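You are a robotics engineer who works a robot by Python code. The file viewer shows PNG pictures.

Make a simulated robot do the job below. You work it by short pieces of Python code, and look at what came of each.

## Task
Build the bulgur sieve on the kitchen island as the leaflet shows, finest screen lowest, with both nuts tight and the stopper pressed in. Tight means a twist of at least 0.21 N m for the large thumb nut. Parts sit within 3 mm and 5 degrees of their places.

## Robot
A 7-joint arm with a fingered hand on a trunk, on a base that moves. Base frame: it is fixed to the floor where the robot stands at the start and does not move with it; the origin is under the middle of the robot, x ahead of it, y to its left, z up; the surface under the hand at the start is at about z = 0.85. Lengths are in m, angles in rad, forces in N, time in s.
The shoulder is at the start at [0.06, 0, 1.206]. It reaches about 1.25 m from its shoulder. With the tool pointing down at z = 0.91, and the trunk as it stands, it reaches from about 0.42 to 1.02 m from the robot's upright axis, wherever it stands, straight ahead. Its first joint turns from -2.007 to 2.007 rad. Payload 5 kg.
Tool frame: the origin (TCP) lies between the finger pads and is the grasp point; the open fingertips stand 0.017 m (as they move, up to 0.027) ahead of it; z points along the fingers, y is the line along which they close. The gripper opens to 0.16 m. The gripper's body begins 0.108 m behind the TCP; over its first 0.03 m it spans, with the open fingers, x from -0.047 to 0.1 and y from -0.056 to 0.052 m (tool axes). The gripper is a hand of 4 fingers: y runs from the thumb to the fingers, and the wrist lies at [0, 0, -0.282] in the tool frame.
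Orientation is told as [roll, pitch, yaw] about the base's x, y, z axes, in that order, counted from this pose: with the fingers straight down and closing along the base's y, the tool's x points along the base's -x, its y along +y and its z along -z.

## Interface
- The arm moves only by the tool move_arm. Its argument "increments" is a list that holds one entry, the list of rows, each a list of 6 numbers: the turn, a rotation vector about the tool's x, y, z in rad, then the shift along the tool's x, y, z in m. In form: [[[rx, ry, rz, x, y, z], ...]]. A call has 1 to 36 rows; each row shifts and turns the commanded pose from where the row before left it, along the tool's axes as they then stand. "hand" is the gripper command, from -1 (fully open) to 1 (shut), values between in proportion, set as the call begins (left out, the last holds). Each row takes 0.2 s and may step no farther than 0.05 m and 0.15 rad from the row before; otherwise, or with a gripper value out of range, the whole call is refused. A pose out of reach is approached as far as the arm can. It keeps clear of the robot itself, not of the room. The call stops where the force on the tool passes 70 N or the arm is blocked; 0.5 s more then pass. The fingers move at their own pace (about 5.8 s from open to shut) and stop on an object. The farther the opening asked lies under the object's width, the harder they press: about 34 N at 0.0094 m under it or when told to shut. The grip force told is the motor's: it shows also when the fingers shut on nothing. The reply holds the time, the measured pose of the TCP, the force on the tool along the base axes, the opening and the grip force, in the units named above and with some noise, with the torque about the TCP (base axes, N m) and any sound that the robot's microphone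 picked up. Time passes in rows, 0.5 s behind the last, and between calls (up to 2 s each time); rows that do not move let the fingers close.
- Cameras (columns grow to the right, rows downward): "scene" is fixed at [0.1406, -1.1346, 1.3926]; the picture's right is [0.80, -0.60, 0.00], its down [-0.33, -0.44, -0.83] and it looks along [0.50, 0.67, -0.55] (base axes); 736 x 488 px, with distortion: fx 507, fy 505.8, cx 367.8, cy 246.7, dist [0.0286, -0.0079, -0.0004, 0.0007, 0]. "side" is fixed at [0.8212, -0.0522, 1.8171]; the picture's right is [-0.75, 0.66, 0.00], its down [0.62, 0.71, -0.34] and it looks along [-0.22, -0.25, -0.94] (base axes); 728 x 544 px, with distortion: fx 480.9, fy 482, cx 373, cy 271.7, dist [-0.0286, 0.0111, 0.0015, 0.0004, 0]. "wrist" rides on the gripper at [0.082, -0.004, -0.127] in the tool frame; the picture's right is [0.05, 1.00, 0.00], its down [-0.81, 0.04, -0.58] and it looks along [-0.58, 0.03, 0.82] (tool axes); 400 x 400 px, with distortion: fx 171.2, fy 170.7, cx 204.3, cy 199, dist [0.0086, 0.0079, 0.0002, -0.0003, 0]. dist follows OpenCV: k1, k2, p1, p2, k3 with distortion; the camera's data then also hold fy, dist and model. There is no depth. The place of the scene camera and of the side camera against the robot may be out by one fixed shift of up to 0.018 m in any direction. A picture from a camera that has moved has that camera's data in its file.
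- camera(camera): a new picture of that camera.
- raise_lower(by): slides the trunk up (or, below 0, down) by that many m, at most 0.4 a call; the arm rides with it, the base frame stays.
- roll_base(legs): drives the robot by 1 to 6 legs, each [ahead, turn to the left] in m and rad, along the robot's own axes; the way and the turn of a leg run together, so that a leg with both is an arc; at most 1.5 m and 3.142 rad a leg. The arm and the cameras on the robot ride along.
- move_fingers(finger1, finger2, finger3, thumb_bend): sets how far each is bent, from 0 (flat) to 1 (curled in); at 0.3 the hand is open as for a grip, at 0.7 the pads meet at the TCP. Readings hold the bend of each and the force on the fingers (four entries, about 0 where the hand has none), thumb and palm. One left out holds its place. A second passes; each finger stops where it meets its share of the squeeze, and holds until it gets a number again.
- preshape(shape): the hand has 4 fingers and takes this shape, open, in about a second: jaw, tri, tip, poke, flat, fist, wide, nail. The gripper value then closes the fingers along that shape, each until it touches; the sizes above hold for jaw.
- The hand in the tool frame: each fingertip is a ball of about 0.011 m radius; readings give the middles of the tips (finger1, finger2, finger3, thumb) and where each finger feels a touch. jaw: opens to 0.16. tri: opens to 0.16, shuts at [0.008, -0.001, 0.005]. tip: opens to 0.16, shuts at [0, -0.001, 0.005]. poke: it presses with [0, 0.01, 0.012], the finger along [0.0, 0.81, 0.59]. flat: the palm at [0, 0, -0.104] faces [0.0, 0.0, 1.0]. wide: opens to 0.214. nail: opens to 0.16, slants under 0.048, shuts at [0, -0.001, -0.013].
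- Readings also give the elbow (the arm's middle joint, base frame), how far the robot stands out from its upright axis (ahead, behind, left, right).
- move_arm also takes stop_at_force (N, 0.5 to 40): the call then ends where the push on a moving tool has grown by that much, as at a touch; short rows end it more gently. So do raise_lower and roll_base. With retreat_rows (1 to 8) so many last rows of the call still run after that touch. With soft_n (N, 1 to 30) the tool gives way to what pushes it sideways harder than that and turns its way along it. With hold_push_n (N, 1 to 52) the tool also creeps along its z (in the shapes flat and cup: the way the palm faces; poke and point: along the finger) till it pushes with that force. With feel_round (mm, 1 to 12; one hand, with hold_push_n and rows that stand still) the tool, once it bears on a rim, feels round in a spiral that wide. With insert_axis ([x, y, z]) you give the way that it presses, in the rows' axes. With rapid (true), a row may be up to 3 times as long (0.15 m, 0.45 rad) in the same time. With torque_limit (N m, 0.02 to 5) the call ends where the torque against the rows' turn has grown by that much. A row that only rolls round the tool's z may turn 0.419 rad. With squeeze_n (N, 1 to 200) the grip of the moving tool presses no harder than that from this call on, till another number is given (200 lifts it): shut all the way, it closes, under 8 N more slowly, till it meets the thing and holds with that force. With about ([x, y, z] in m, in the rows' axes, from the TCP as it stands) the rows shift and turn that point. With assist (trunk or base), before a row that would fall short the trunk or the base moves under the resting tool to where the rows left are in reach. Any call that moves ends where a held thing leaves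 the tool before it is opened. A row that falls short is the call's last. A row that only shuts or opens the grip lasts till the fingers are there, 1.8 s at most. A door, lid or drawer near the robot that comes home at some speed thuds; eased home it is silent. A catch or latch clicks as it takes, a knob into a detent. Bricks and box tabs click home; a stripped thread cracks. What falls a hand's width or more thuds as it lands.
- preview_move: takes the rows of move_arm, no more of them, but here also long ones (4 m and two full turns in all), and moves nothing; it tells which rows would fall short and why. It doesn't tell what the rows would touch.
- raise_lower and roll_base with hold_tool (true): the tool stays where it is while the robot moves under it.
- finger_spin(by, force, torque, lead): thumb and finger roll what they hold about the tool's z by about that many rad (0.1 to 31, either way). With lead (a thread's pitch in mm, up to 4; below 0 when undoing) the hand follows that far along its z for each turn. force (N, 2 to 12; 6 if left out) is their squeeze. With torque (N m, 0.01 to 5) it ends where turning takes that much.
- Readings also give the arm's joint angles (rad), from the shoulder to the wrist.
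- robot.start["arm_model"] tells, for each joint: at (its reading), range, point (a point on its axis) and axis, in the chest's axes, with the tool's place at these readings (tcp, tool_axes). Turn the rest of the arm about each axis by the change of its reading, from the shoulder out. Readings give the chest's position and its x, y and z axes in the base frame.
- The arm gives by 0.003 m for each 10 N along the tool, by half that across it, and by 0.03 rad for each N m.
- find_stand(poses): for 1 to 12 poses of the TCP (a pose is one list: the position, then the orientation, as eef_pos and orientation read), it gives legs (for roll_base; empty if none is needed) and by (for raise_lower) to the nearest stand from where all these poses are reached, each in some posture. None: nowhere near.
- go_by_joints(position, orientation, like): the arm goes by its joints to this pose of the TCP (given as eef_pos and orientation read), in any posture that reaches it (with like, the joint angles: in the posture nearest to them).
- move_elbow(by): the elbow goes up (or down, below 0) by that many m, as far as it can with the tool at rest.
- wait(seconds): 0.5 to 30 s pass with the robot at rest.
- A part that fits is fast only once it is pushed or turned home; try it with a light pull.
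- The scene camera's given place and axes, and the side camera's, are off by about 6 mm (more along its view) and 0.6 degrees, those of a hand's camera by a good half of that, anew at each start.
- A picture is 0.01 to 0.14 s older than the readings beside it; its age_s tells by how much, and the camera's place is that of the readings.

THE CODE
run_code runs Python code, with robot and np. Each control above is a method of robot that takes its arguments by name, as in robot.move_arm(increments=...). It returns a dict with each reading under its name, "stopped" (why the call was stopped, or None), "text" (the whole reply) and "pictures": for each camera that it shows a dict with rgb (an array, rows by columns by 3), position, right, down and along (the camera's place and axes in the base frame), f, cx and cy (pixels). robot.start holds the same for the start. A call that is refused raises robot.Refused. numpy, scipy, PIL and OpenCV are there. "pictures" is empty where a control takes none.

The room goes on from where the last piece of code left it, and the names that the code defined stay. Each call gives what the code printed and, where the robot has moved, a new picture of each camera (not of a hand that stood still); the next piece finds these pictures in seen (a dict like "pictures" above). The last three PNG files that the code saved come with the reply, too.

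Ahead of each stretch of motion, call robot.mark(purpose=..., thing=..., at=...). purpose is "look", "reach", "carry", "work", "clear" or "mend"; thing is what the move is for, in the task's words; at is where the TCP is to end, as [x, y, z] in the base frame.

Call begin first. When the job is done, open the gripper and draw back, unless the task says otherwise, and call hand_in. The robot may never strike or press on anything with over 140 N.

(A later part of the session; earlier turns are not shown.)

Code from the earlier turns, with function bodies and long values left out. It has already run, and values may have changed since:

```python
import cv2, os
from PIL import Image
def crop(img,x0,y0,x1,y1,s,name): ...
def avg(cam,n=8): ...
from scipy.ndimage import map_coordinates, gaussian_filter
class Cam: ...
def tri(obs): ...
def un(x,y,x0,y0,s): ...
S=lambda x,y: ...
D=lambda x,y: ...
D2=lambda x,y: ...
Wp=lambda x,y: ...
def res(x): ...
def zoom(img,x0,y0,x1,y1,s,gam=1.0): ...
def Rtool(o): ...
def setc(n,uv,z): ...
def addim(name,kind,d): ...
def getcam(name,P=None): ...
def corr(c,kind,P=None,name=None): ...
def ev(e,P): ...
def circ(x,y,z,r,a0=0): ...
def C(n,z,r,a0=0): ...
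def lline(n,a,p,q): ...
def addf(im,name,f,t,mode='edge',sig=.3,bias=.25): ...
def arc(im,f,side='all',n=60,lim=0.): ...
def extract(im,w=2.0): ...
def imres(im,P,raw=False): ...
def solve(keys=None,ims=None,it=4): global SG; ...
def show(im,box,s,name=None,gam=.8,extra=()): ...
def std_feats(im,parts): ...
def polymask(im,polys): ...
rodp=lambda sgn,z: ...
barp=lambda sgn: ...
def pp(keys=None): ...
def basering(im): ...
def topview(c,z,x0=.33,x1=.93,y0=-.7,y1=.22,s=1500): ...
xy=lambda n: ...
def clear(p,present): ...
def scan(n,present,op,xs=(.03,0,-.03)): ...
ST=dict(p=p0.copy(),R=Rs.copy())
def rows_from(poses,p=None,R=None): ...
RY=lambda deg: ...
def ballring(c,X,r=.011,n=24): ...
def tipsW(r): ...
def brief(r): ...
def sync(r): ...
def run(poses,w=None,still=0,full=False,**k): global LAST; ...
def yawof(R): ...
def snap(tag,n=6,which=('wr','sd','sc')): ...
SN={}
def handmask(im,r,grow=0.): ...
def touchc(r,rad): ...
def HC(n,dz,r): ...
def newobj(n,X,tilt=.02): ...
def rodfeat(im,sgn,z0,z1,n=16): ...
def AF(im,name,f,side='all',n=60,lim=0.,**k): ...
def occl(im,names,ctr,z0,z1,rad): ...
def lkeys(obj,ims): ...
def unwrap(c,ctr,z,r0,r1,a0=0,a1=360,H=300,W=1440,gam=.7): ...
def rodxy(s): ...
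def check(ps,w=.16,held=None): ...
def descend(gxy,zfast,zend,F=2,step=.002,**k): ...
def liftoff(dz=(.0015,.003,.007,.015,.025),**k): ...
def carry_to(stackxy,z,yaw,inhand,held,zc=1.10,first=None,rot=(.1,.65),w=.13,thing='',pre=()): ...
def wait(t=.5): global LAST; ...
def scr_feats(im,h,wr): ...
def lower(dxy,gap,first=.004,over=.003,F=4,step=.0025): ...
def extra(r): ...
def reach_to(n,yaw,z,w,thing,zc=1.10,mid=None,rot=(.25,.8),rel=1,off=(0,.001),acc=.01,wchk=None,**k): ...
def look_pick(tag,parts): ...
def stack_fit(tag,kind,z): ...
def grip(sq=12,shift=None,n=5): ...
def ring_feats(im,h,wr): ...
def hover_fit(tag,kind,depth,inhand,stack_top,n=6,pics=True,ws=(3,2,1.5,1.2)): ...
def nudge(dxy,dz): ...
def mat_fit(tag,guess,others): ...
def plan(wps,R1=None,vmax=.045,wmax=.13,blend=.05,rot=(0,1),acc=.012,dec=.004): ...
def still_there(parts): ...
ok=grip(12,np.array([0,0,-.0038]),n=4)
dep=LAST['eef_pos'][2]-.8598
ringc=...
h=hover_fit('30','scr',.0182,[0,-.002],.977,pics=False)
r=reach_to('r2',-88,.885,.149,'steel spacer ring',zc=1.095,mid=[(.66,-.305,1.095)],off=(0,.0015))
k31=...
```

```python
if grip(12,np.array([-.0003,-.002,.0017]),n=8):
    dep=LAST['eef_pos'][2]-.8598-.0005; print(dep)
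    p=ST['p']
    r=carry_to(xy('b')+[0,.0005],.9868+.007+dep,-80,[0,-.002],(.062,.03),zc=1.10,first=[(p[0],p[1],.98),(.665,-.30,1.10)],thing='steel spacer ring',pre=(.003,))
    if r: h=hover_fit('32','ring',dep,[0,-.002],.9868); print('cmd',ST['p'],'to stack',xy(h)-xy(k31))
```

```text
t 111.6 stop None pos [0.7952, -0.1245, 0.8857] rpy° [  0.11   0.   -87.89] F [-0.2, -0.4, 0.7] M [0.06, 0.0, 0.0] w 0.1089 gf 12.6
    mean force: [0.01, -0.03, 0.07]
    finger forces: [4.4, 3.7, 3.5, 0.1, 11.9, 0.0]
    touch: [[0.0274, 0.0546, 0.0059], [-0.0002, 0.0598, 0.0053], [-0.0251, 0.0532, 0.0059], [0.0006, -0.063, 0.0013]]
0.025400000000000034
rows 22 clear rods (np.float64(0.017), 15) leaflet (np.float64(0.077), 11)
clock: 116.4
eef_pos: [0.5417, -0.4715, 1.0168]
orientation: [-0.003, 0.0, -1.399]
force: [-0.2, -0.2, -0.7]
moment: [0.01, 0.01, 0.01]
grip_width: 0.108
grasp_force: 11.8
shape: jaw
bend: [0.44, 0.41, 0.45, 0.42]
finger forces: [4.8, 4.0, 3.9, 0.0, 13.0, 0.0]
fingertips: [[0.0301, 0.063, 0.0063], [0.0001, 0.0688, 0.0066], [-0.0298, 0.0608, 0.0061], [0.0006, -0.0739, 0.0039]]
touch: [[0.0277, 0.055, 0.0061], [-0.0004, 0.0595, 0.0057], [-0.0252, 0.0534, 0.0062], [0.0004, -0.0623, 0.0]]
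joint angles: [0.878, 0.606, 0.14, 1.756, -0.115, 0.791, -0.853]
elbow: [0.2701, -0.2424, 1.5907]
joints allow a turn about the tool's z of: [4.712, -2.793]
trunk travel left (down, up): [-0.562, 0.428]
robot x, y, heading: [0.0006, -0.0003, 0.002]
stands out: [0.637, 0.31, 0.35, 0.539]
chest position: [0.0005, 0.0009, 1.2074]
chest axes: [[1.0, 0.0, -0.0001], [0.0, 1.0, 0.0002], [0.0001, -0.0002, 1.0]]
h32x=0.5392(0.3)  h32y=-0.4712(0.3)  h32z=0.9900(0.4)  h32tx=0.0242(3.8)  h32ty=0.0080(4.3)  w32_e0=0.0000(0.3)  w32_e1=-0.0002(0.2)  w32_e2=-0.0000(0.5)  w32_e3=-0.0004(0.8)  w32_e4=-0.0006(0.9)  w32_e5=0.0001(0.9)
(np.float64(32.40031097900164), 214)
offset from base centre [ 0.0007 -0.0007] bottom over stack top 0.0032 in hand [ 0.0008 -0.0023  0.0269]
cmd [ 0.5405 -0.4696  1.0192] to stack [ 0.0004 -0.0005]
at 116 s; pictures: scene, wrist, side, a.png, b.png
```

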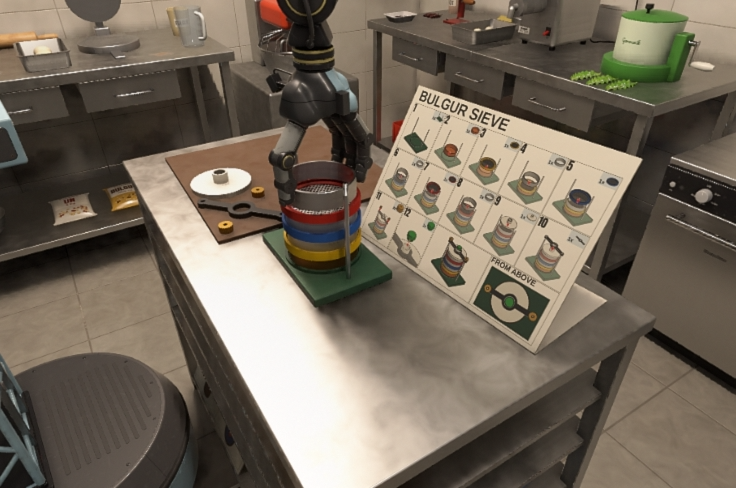

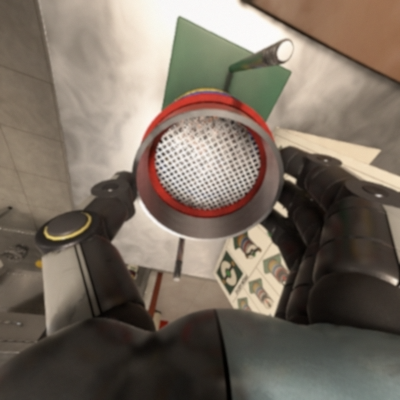

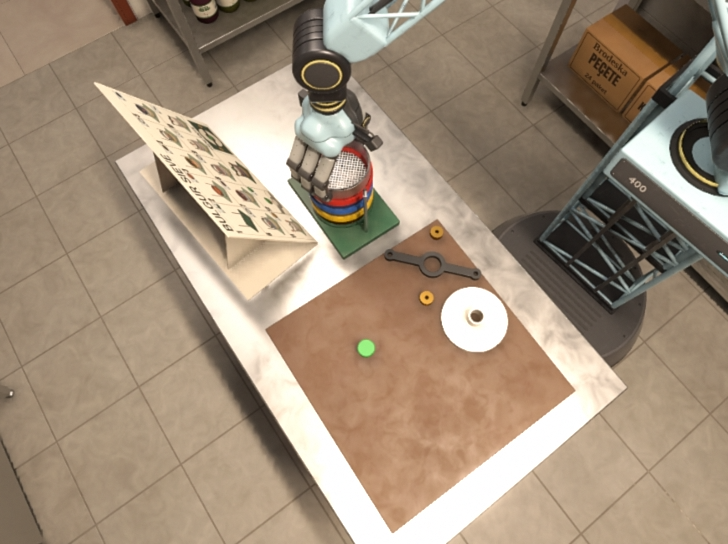

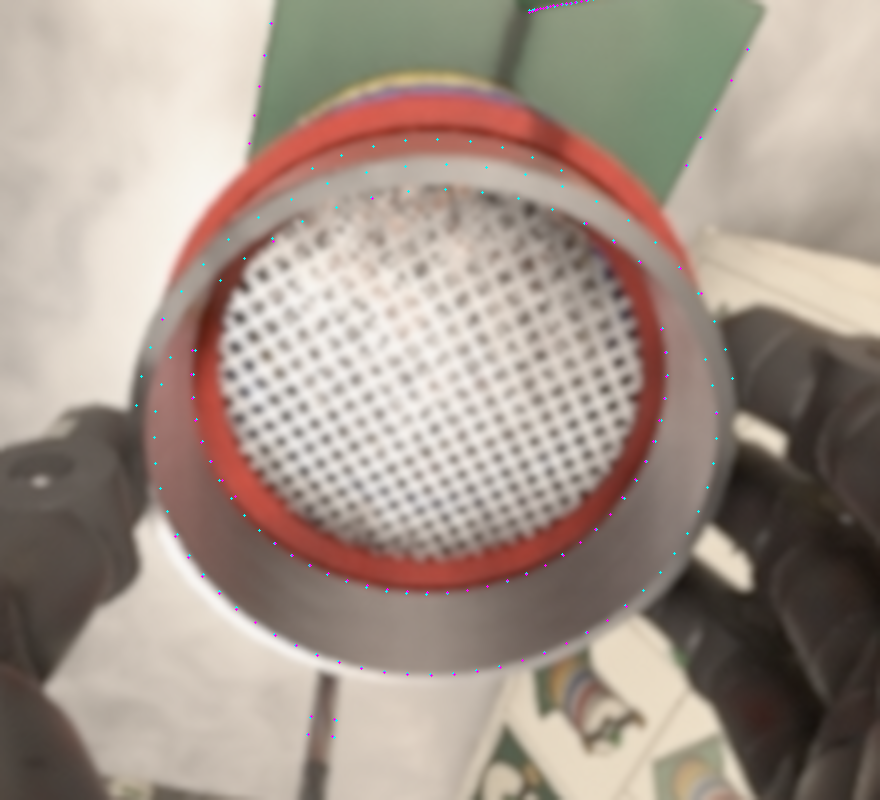

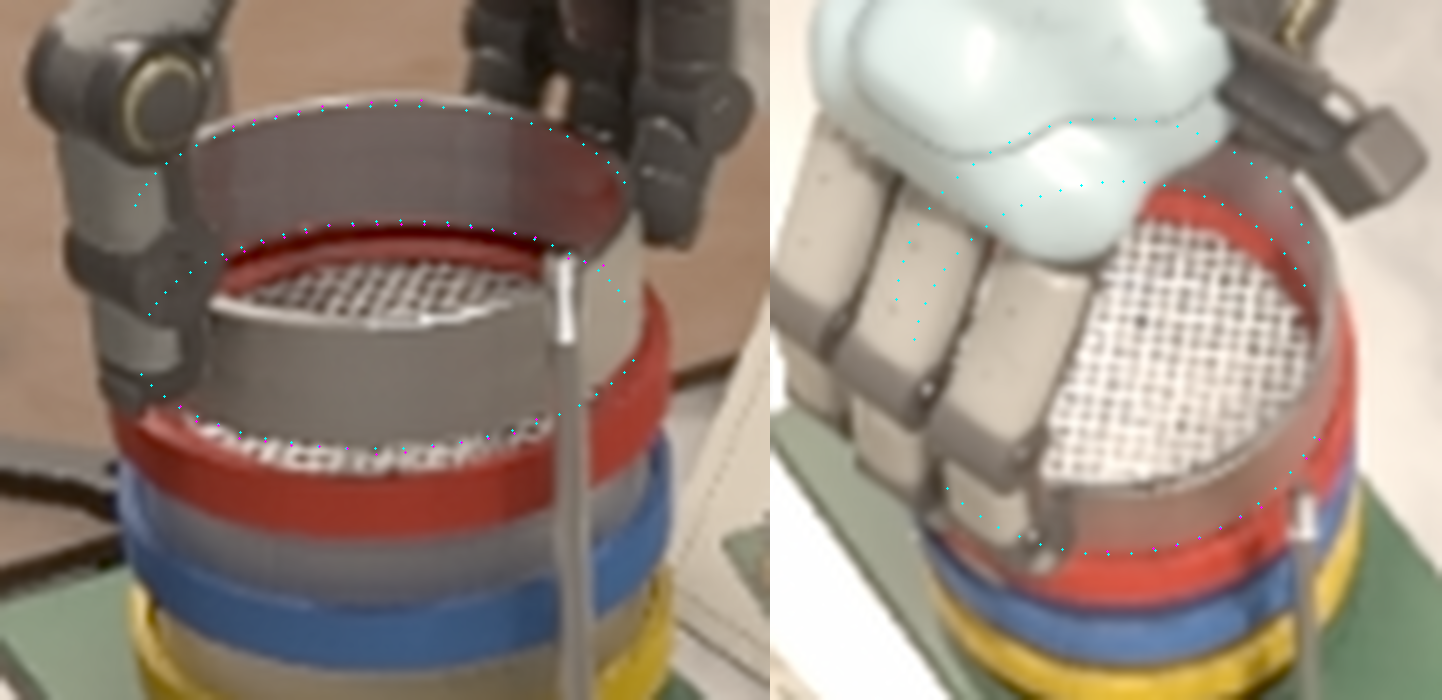

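```python
h=hover_fit('32','ring',.0243,[.001,-.0015],.9868,ws=(3,2.5,2,1.5,1.2)); print('cmd',ST['p'],'to stack',xy(h)-xy(k31))
```

```text
h32x=0.5385(0.2)  h32y=-0.4704(0.2)  h32z=0.9900(0.4)  h32tx=0.0067(3.1)  h32ty=0.0095(3.4)  w32_e0=0.0001(0.3)  w32_e1=-0.0002(0.2)  w32_e2=-0.0003(0.4)  w32_e3=-0.0003(0.8)  w32_e4=-0.0005(0.9)  w32_e5=0.0001(0.9)
(np.float64(40.35048138710491), 251)
offset from base centre [-0. -0.] bottom over stack top 0.0032 in hand [ 0.0016 -0.0029  0.0268]
cmd [ 0.5405 -0.4696  1.0192] to stack [-0.0003  0.0002]
at 116 s; pictures: a.png, b.png
```

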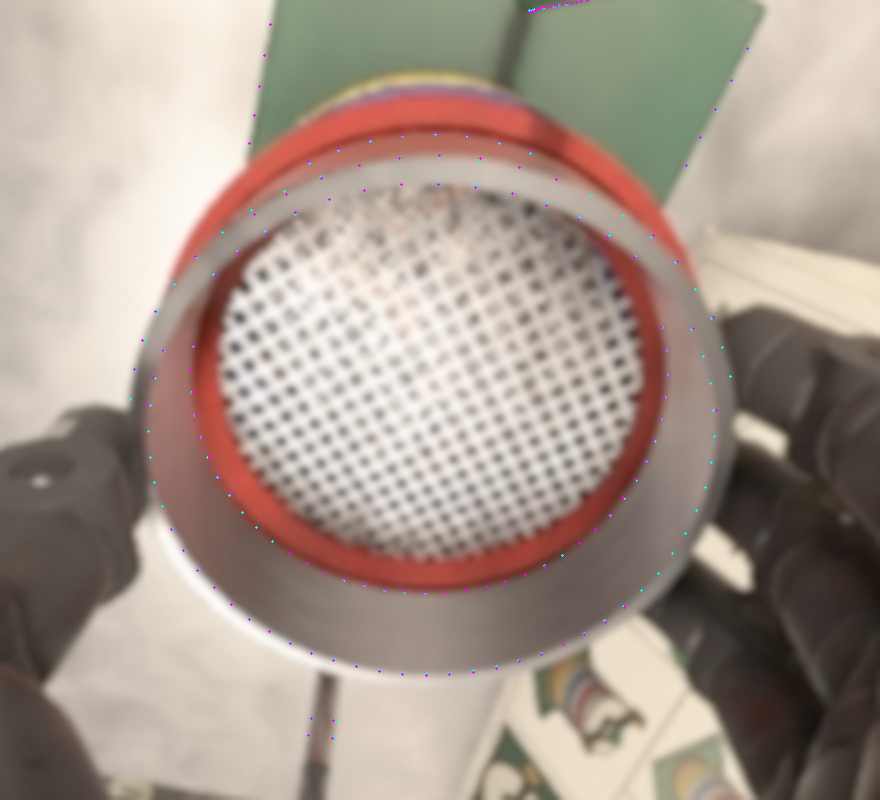

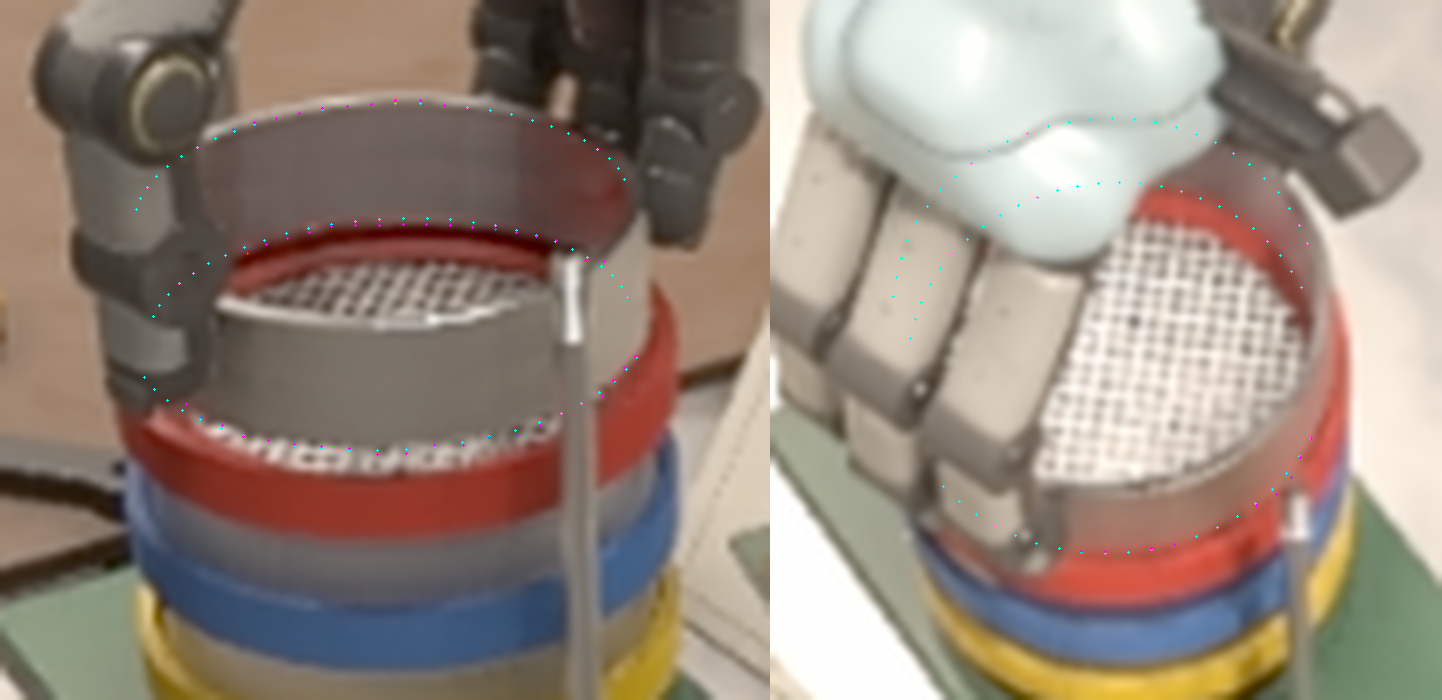

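```python
r,d=lower([0,0],.009,first=.003,over=.005,F=5,step=.0022)
h=hover_fit('33','ring',.026,[.0015,-.002],.9868,pics=False,ws=(3,2.5,2,1.5,1.2)); print('to stack',xy(h)-xy(k31))
# rod top and thread from the wrist pictures taken so far
def rod_unwrap(im,s,z0=1.02,z1=1.055,H=700,W=260):
    c=getcam(im); q=rodxy(s); v=c.p[:2]-q; a0=np.arctan2(v[1],v[0]); A,Z=np.meshgrid(a0+np.linspace(-1.3,1.3,W),np.linspace(z1,z0,H))
    u=c.proj(np.c_[q[0]+.004*np.cos(A).ravel(),q[1]+.004*np.sin(A).ravel(),Z.ravel()]).astype(np.float32)
    o=cv2.remap(c.img,u[:,0].reshape(A.shape),u[:,1].reshape(A.shape),cv2.INTER_LANCZOS4); o=o+2.5*(o-gaussian_filter(o,(15,0,0))); o=np.ascontiguousarray(np.clip(o,0,255).astype(np.uint8))
    for z in np.arange(z0,z1,.005): y=int((z1-z)/(z1-z0)*(H-1)); o[y,:14]=(0,255,255); cv2.putText(o,'%.3f'%z,(14,y),0,.4,(0,255,255))
    return o
Image.fromarray(np.hstack([rod_unwrap(im,'+') for im in('w22','w23','w24','w26','w27','w30')])).save('a.png')
Image.fromarray(np.hstack([zoom(SN['21']['wr']['rgb'],110,230,215,320,8,.8),zoom(SN['31']['sc']['rgb'],185,160,260,205,12,.8).repeat(1,0)[np.minimum(np.arange(720),539)]])).save('b.png')
```

```text
t 118.5 stop stopped in row 7: the force on the tool changed by as much as was asked; the commanded pose now lies on the row's line, as far along as the tool got pos [0.5417, -0.4714, 1.0085] rpy° [  0.11   0.06 -80.16] F [-1.2, 0.4, 1.0] M [0.07, -0.08, -0.04] w 0.108 gf 12.0
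moved [ 0.      0.0001 -0.0083] wanted [ 0.     0.    -0.009]
    finger forces: [5.0, 4.2, 4.4, 0.0, 13.7, 0.1]
    touch: [[0.0278, 0.0555, 0.0063], [0.0002, 0.0592, 0.0065], [-0.0244, 0.0526, 0.0065], [0.0004, -0.0625, -0.0003]]
    stopped in row 7: the force on the tool changed by as much as was asked; the commanded pose now lies on the row's line, as far along as the tool got
h33x=0.5385(0.2)  h33y=-0.4693(0.2)  h33z=0.9810(0.4)  h33tx=0.0034(3.2)  h33ty=0.0002(3.6)  w33_e0=-0.0008(0.2)  w33_e1=0.0008(0.2)  w33_e2=0.0009(0.4)  w33_e3=-0.0005(0.8)  w33_e4=-0.0000(0.9)  w33_e5=0.0004(0.8)
(np.float64(49.46841644644313), 247)
offset from base centre [-0.      0.0011] bottom over stack top -0.0058 in hand [ 0.0026 -0.0029  0.0275]
to stack [-0.0003  0.0013]
at 119 s; pictures: scene, wrist, side, a.png, b.png
```

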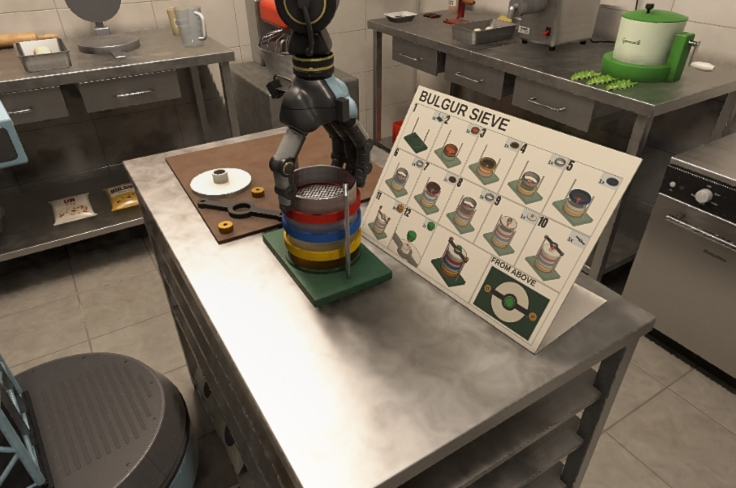

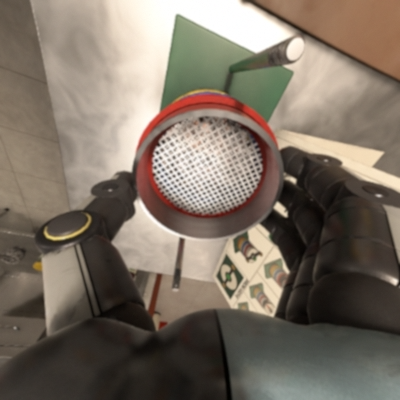

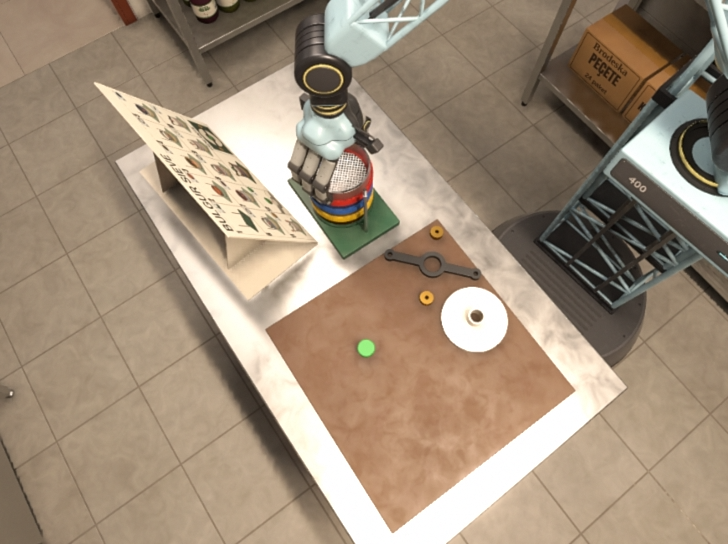

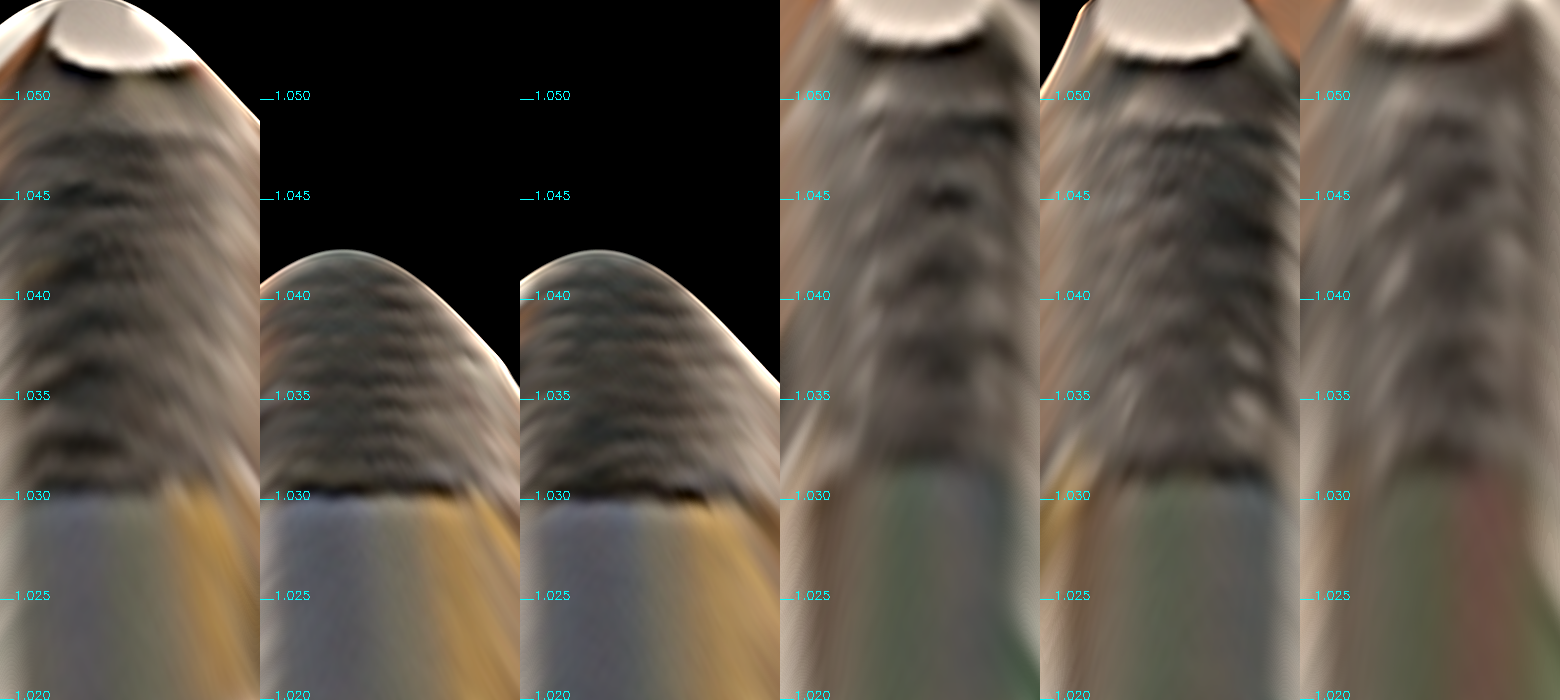

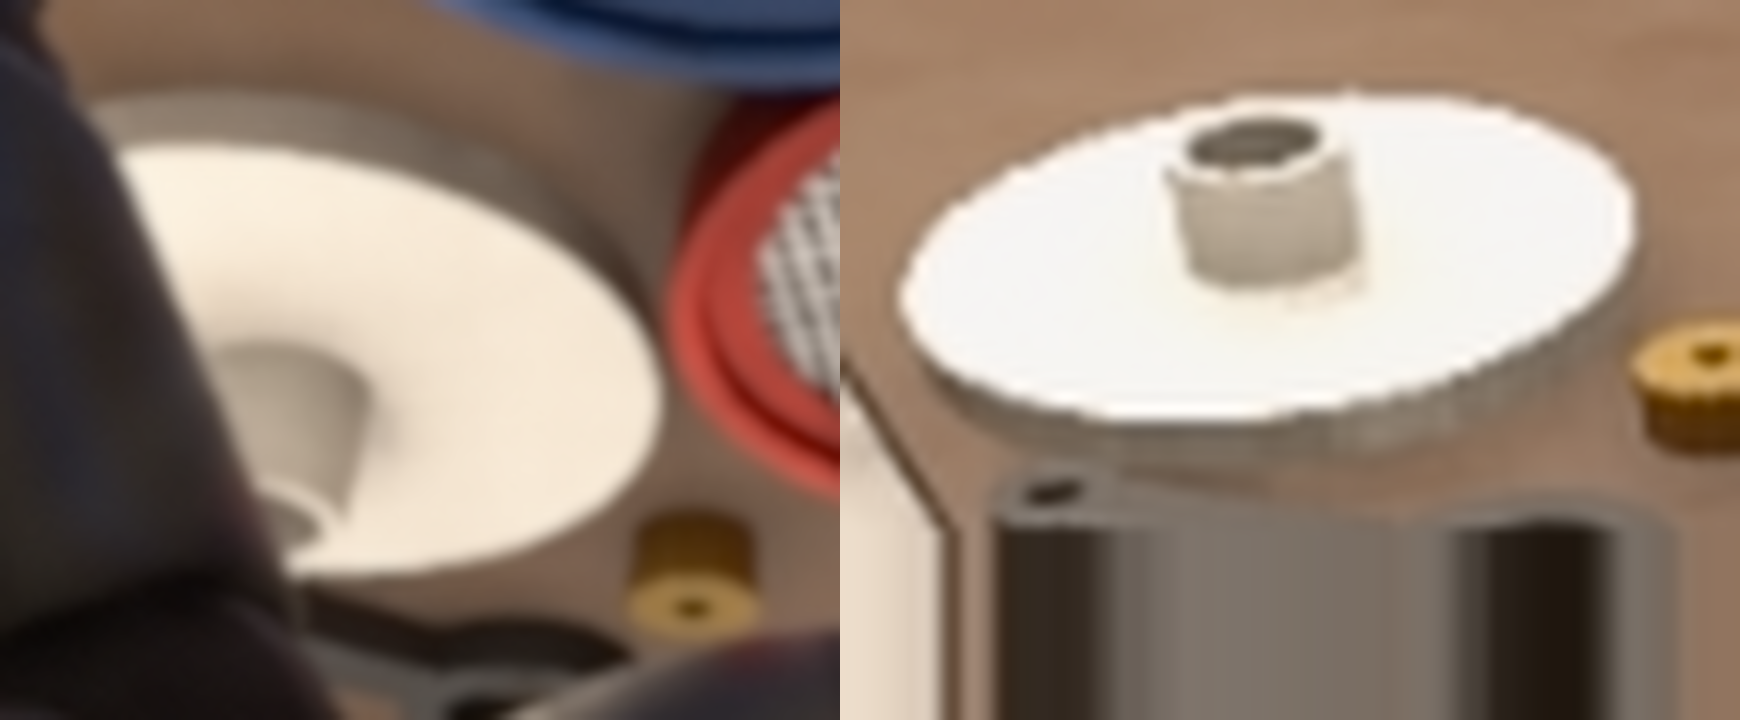

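```python
robot.mark(purpose='clear',thing='steel spacer ring',at=[float(ST['p'][0]),float(ST['p'][1]),1.075])
p=ST['p'].copy()
r=run([(p,ST['R'])]+plan([(p[0],p[1],1.075)],dec=.015),w=.137); extra(r)
g=np.r_[xy('lid'),.918]+RY(-80)@[0,.001,0]
ps=plan([(p[0]-.002,p[1]+.03,1.09),(.525,-.29,1.09),(g[0],g[1],.99),g],RY(-80),blend=[.02,.06,.05])
if check(ps,.1)>.01:
    robot.mark(purpose='reach',thing='white lid of the sieve',at=[g[0],g[1],.891])
    r=run(ps,w=.052,full=True)
    s34=snap('34'); look_pick('34',['lid','nA','nB','bar','stp'])
    tw=tipsW(r); show(getcam('sc0').copy() if False else corr(Cam(s34['sc']),'sc'),(180,120,270,205),10,'b.png',gam=.6,extra=[ballring(getcam('sc0'),X) for X in tw])
```

```text
t 121.3 stop None pos [0.5391, -0.4706, 1.0728] rpy° [  0.17  -0.11 -80.1 ] F [1.0, -0.5, 0.0] M [-0.01, -0.06, 0.01] w 0.1376 gf 0.0
    finger forces: [0.1, 0.0, 0.0, 0.0, 0.0, 0.0]
rows 18 clear rods (np.float64(0.038), 2) leaflet (np.float64(0.129), 0)
clock: 125.3
eef_pos: [0.5129, -0.09, 0.917]
orientation: [0.001, 0.0, -1.398]
force: [0.5, 0.2, -0.6]
moment: [0.01, -0.03, 0.04]
grip_width: 0.0523
grasp_force: 0.0
shape: jaw
bend: [0.57, 0.57, 0.57, 0.57]
finger forces: [0.0, 0.1, 0.0, 0.0, 0.0, 0.1]
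fingertips: [[0.0301, 0.0371, 0.0064], [0.0004, 0.037, 0.0064], [-0.0303, 0.0357, 0.0062], [-0.0001, -0.0386, 0.004]]
joint angles: [0.312, 0.506, 0.131, 2.327, -0.201, 0.319, -0.18]
elbow: [0.326, -0.0803, 1.6219]
joints allow a turn about the tool's z of: [4.538, -3.84]
trunk travel left (down, up): [-0.562, 0.428]
robot x, y, heading: [0.0006, -0.0003, 0.002]
stands out: [0.6, 0.31, 0.35, 0.35]
chest position: [0.0004, 0.0011, 1.2074]
chest axes: [[1.0, 0.0, 0.0], [0.0, 1.0, 0.0], [0.0, 0.0, 1.0]]
w34_e0=0.0010(0.2)  w34_e1=0.0012(0.2)  w34_e2=0.0008(0.3)  w34_e3=0.0004(0.9)  w34_e4=-0.0006(1.0)  w34_e5=0.0003(0.8)
at 125 s; pictures: scene, wrist, side, a.png, b.png
```

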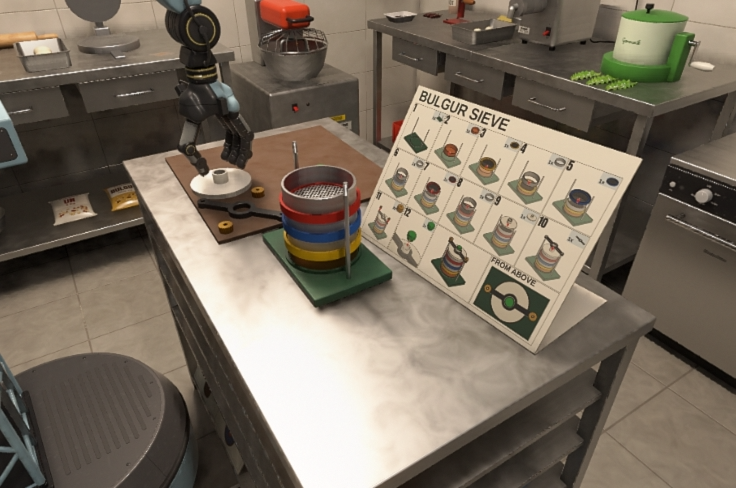

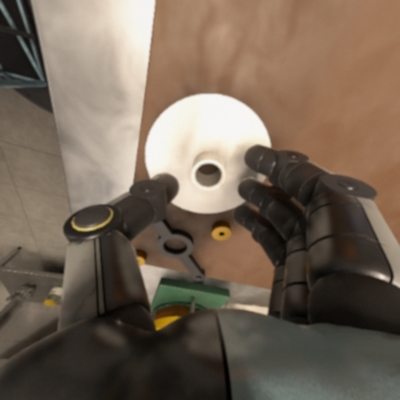

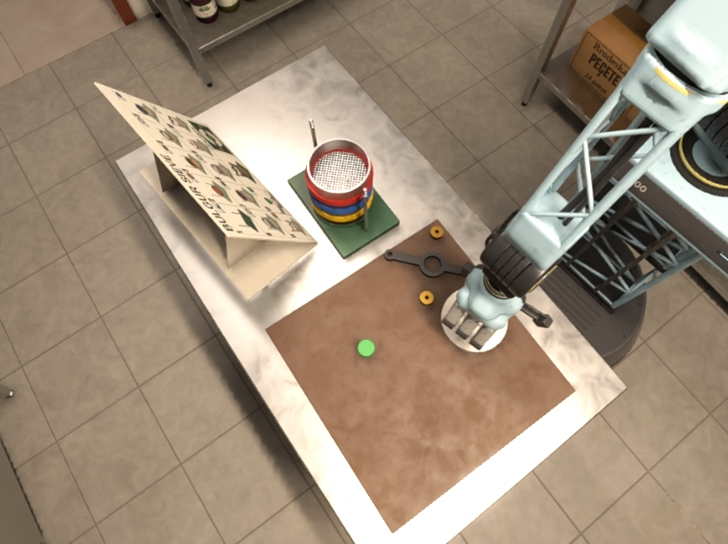

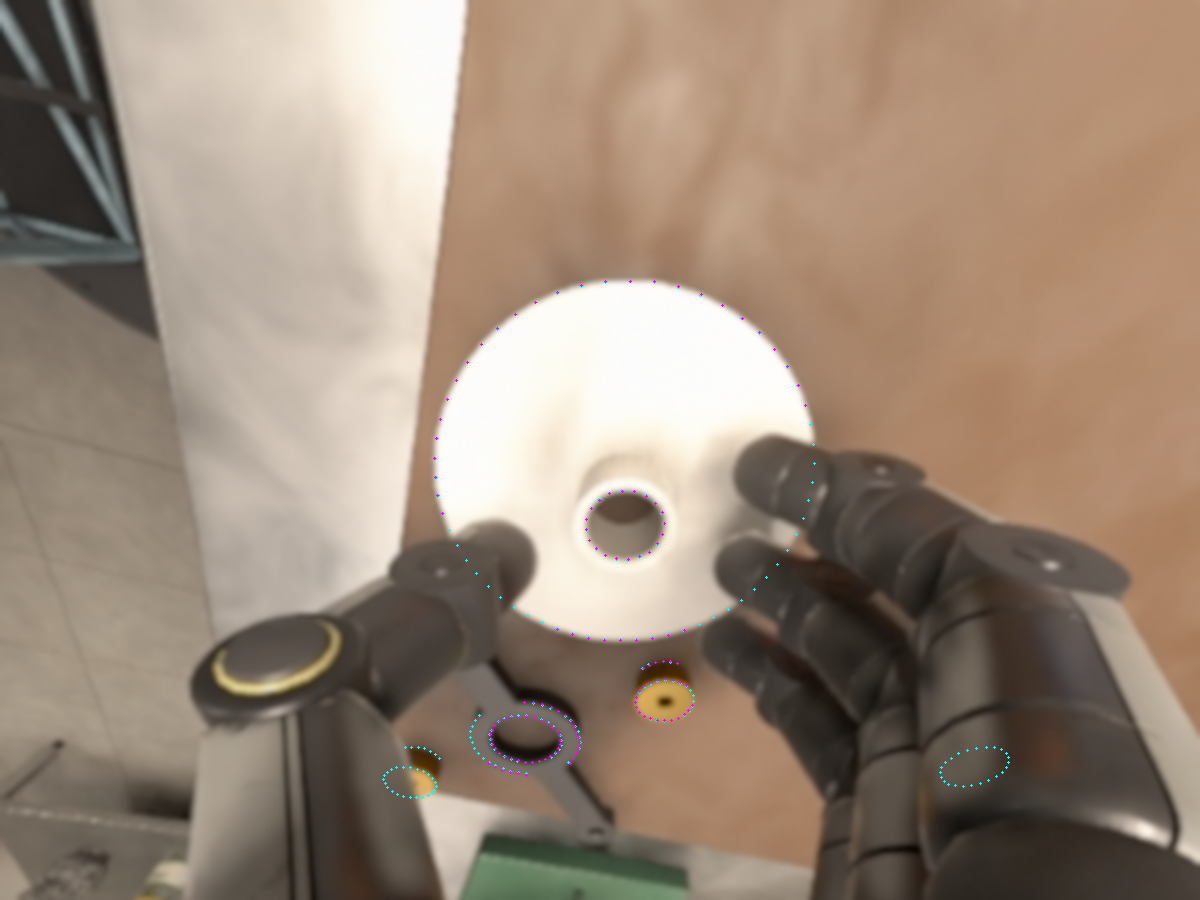

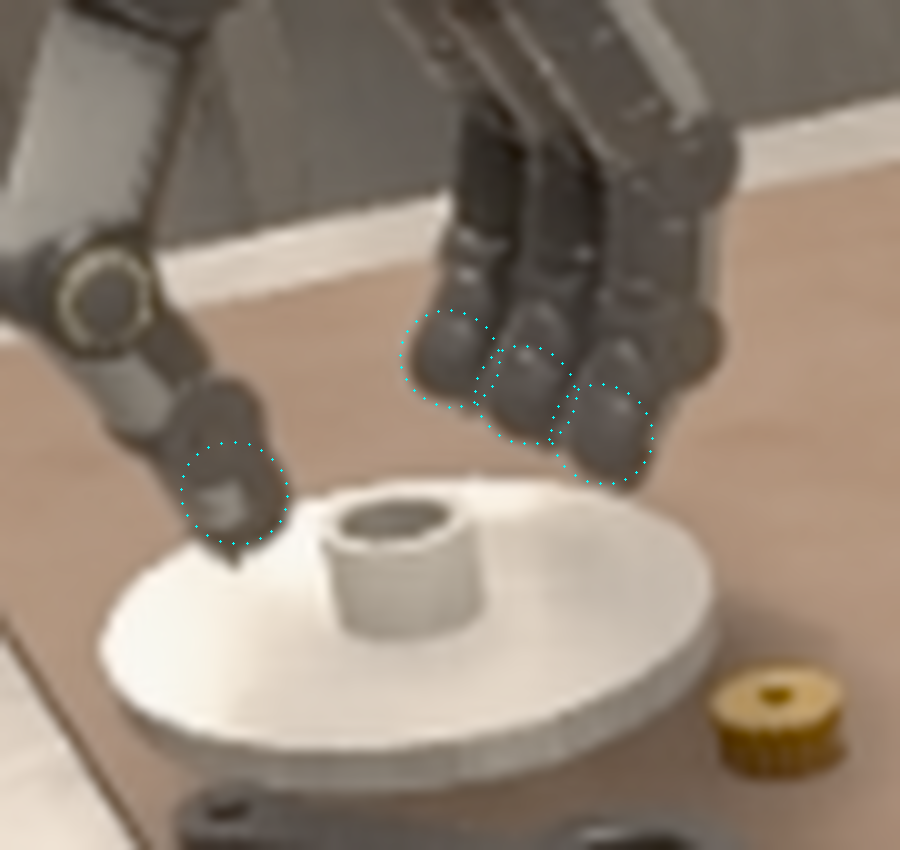

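```python
p=ST['p'].copy()
r=run(plan([(p[0]-.0005,p[1]+.0005,.8922)],dec=.005)); extra(r)
if np.linalg.norm(r['force'])<3:
    r=run([],w=.018,still=1,squeeze_n=12); extra(r); print(r['fingertips'])
```

```text
t 126.4 stop None pos [0.513, -0.0888, 0.8905] rpy° [  0.06   0.   -80.1 ] F [-0.2, 0.7, 0.1] M [0.0, -0.01, 0.03] w 0.0523 gf 0.1
    finger forces: [0.0, 0.0, 0.0, 0.0, 0.0, 0.0]
t 127.7 stop None pos [0.5132, -0.0886, 0.8909] rpy° [  0.17   0.   -80.1 ] F [-0.7, -0.3, 0.7] M [0.02, -0.07, 0.03] w 0.0282 gf 12.1
    mean force: [0.08, -0.02, 0.44]
    finger forces: [0.1, 7.2, 0.1, 0.0, 6.9, 0.0]
    touch: [-, [0.0003, 0.0191, 0.0076], -, [-0.0002, -0.0157, 0.0048]]
[[0.0302, 0.0188, 0.0045], [-0.0001, 0.0264, 0.0074], [-0.0307, 0.0193, 0.0037], [-0.0006, -0.0256, 0.003]]
at 128 s; pictures: scene, wrist, side
```

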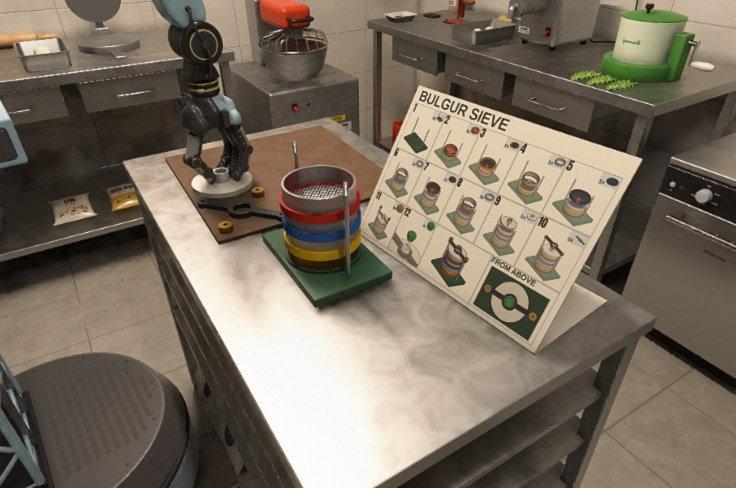

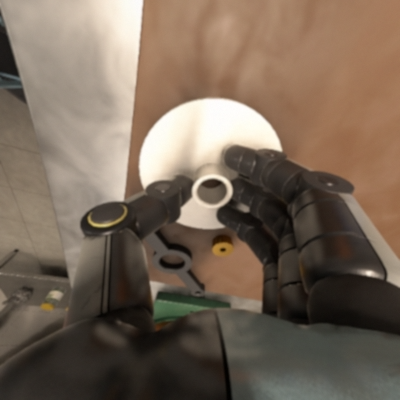

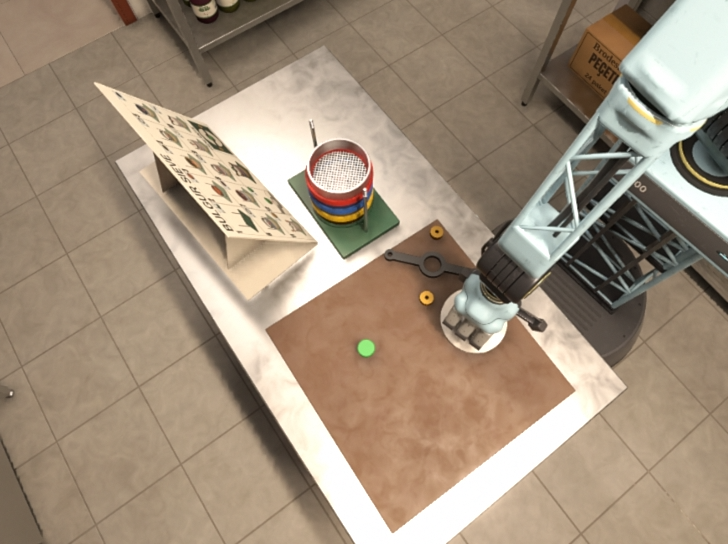

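```python
h='k34'; ims=['sc34k','sd34k']; newobj(h,np.r_[xy('h33'),.981],.003)
for k,im in zip(('sc','sd'),ims):
    addim(im,k,s34[k]); AF(im,'hIf',HC(h,'ring_h','ring_ri'),'far',lim=-.1,sig=.4,bias=.4); AF(im,'hOn',HC(h,'ring_h','ring_ro'),'near',lim=.15,sig=.4,bias=.4)
for ww in(1.5,1.2):
    for im in ims: extract(im,ww)
    solve(lkeys([h],ims),ims,it=2)
pp(lkeys([h],ims)); print(xy(h)-xy('b'))
ringc=(xy(h)+xy('h33'))/2
dep=LAST['eef_pos'][2]-.8598+.0005; p=ST['p']
r=carry_to(ringc+[0,.0007],1.013+.008+dep,-72,[0,.0015],(.069,.035),zc=1.11,first=[(p[0],p[1],.99),(.525,-.27,1.11)],thing='white lid of the sieve',pre=(.003,),w=.04)
if r: h=hover_fit('35','lid',dep,[0,.0015],1.013); print('cmd',ST['p'],'to ring',xy(h)-ringc)
```

```text
k34x=0.5380(0.3)  k34y=-0.4697(0.5)  k34z=0.9809(0.5)  k34tx=0.0003(2.6)  k34ty=-0.0007(2.7)
[-0.0005  0.0007]
rows 21 clear rods (np.float64(0.014), 16) leaflet (np.float64(0.143), 20)
clock: 132.4
eef_pos: [0.5371, -0.4714, 1.0527]
orientation: [-0.002, 0.001, -1.26]
force: [0.4, 0.1, -0.2]
moment: [-0.02, 0.0, -0.04]
grip_width: 0.0259
grasp_force: 12.5
shape: jaw
bend: [0.67, 0.62, 0.67, 0.63]
finger forces: [0.1, 7.2, 0.0, 0.0, 8.1, 0.0]
fingertips: [[0.0299, 0.0174, 0.0041], [-0.0001, 0.0264, 0.0074], [-0.0301, 0.0165, 0.0039], [-0.0006, -0.0256, 0.003]]
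touch: [-, [0.0006, 0.0188, 0.0072], -, [0.0002, -0.0164, 0.0051]]
joint angles: [0.906, 0.56, 0.173, 1.749, -0.122, 0.846, -0.991]
elbow: [0.2529, -0.2317, 1.6099]
joints allow a turn about the tool's z of: [4.887, -2.793]
trunk travel left (down, up): [-0.562, 0.428]
robot x, y, heading: [0.0006, -0.0003, 0.002]
stands out: [0.618, 0.31, 0.35, 0.538]
chest position: [0.001, 0.0003, 1.2082]
chest axes: [[1.0, 0.0, -0.0001], [0.0, 1.0, 0.0001], [0.0001, -0.0001, 1.0]]
h35x=0.5384(0.2)  h35y=-0.4695(0.2)  h35z=1.0210(0.2)  h35tx=0.0141(5.2)  h35ty=0.0003(4.8)  w35_e0=-0.0012(0.3)  w35_e1=-0.0002(0.3)  w35_e2=0.0001(0.5)  w35_e3=-0.0002(0.8)  w35_e4=0.0005(0.9)  w35_e5=-0.0001(0.9)
(np.float64(20.655929499909277), 178)
offset from base centre [-0.0001  0.0009] bottom over stack top 0.008 in hand [0.0013 0.0019 0.0317]
cmd [ 0.5368 -0.4693  1.0526] to ring [ 0.0002 -0.    ]
at 132 s; pictures: scene, wrist, side, a.png, b.png
```

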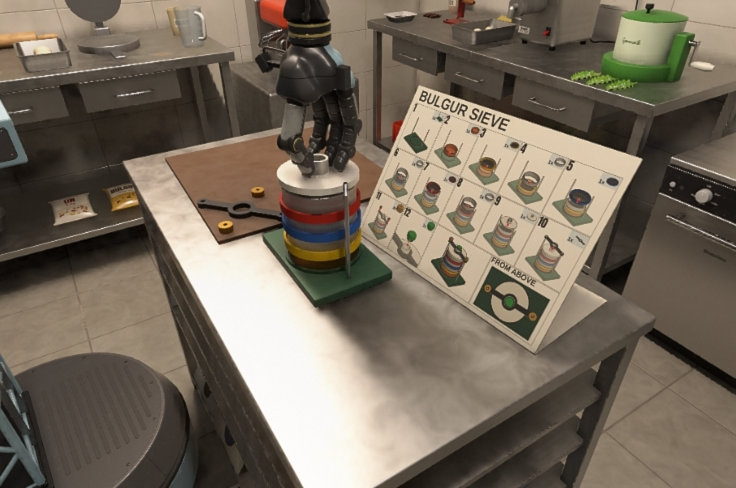

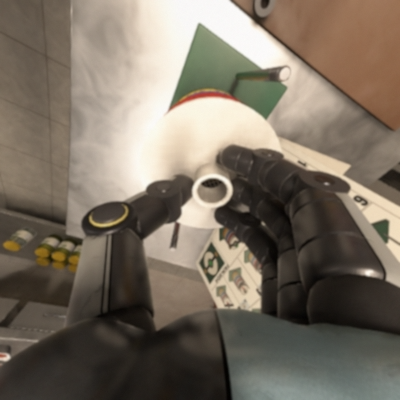

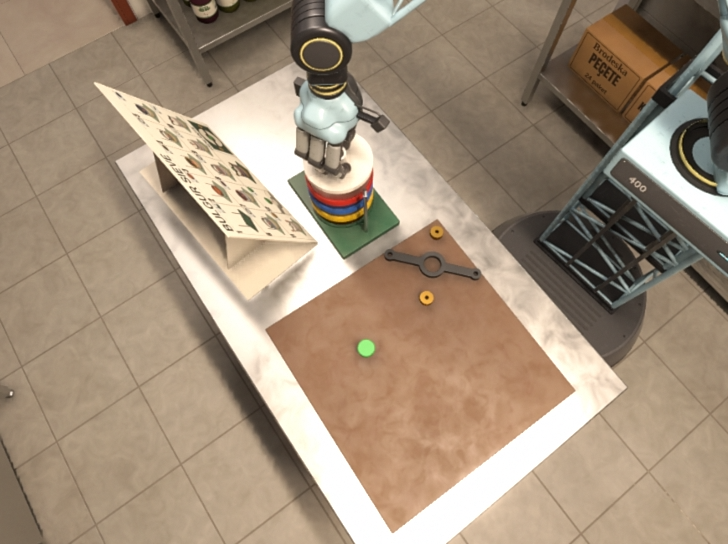

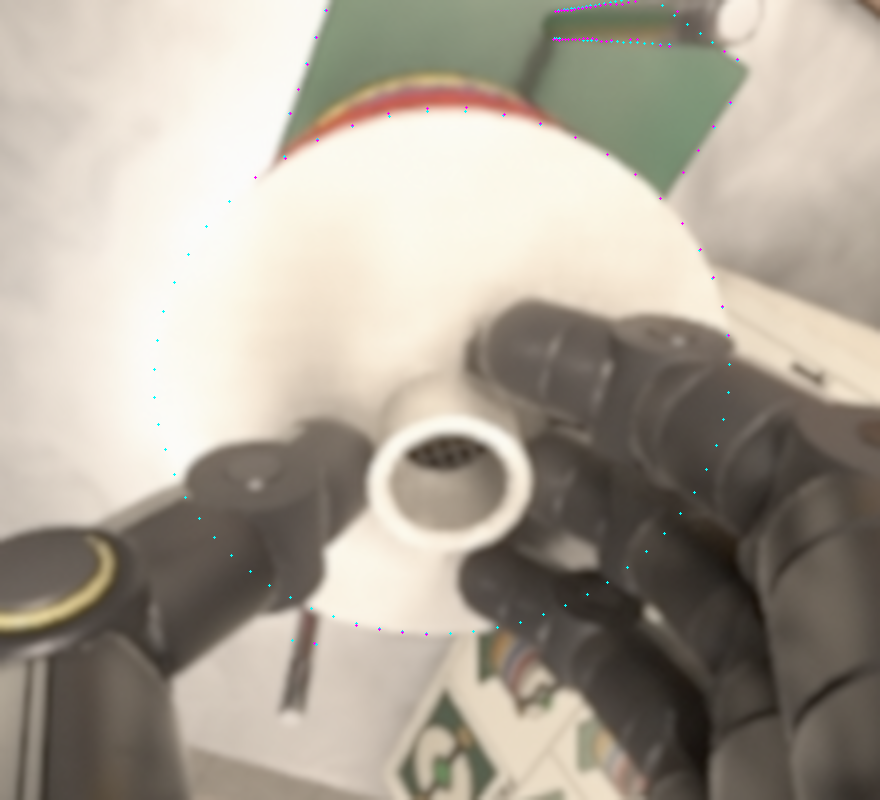

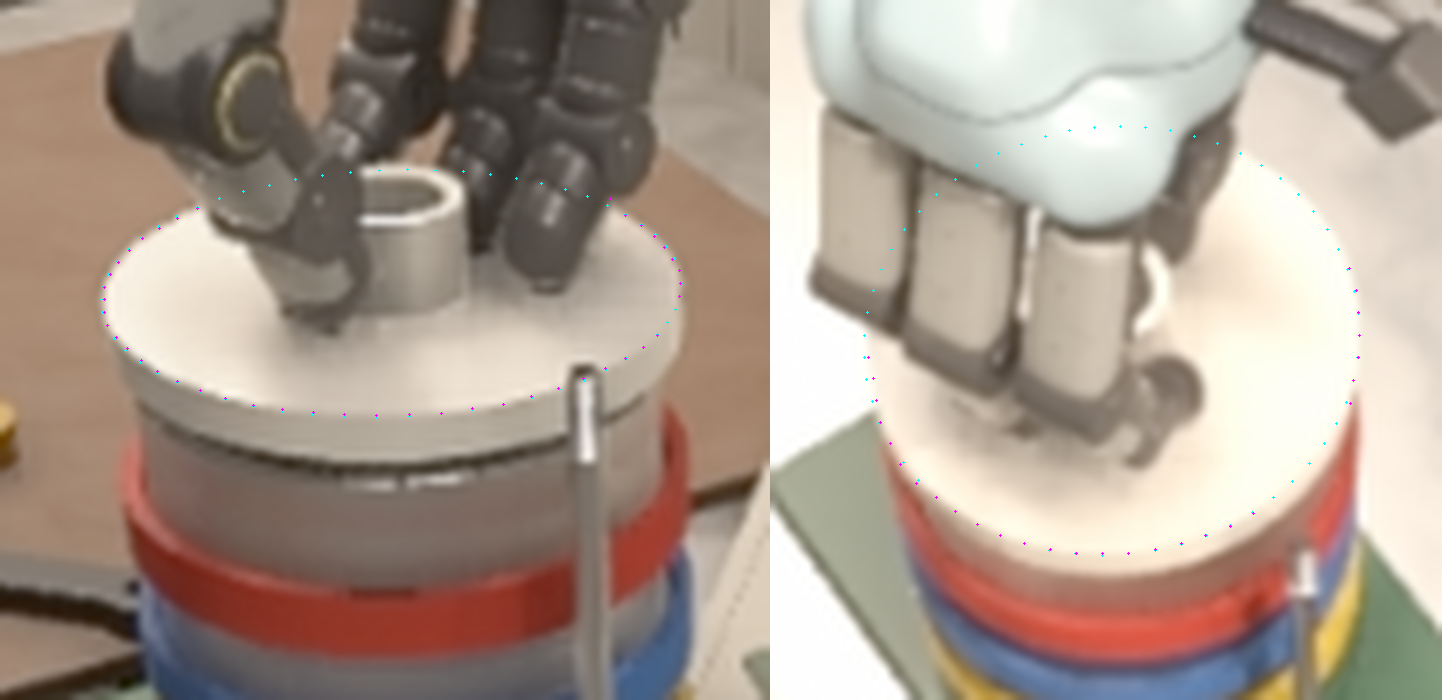

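```python
r,d=lower([0,-.0006],.014,first=.003,over=.004,F=4,step=.0022)
h=hover_fit('36','lid',.0315,[0,.0017],1.013); print('to ring',xy(h)-ringc)
```

```text
t 134.9 stop stopped in row 9: the force on the tool changed by as much as was asked; the commanded pose now lies on the row's line, as far along as the tool got pos [0.5389, -0.4726, 1.0354] rpy° [  0.     0.06 -72.14] F [-0.7, 0.3, 1.9] M [0.04, -0.05, 0.0] w 0.0259 gf 11.9
moved [ 0.0018 -0.0012 -0.0173] wanted [ 0.     -0.0006 -0.014 ]
    finger forces: [0.0, 9.6, 0.1, 0.0, 8.6, 0.0]
    touch: [-, [-0.0003, 0.0187, 0.0079], -, [-0.0006, -0.0148, 0.0044]]
    stopped in row 9: the force on the tool changed by as much as was asked; the commanded pose now lies on the row's line, as far along as the tool got
h36x=0.5381(0.2)  h36y=-0.4701(0.2)  h36z=1.0066(0.2)  h36tx=-0.0046(5.3)  h36ty=-0.0024(4.9)  w36_e0=-0.0001(0.3)  w36_e1=0.0001(0.2)  w36_e2=0.0003(0.5)  w36_e3=0.0002(0.8)  w36_e4=0.0001(0.9)  w36_e5=0.0001(0.9)
(np.float64(15.616334349737699), 178)
offset from base centre [-0.0004  0.0003] bottom over stack top -0.0064 in hand [0.0026 0.     0.0288]
to ring [-0.0001 -0.0006]
at 135 s; pictures: scene, wrist, side, a.png, b.png
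```

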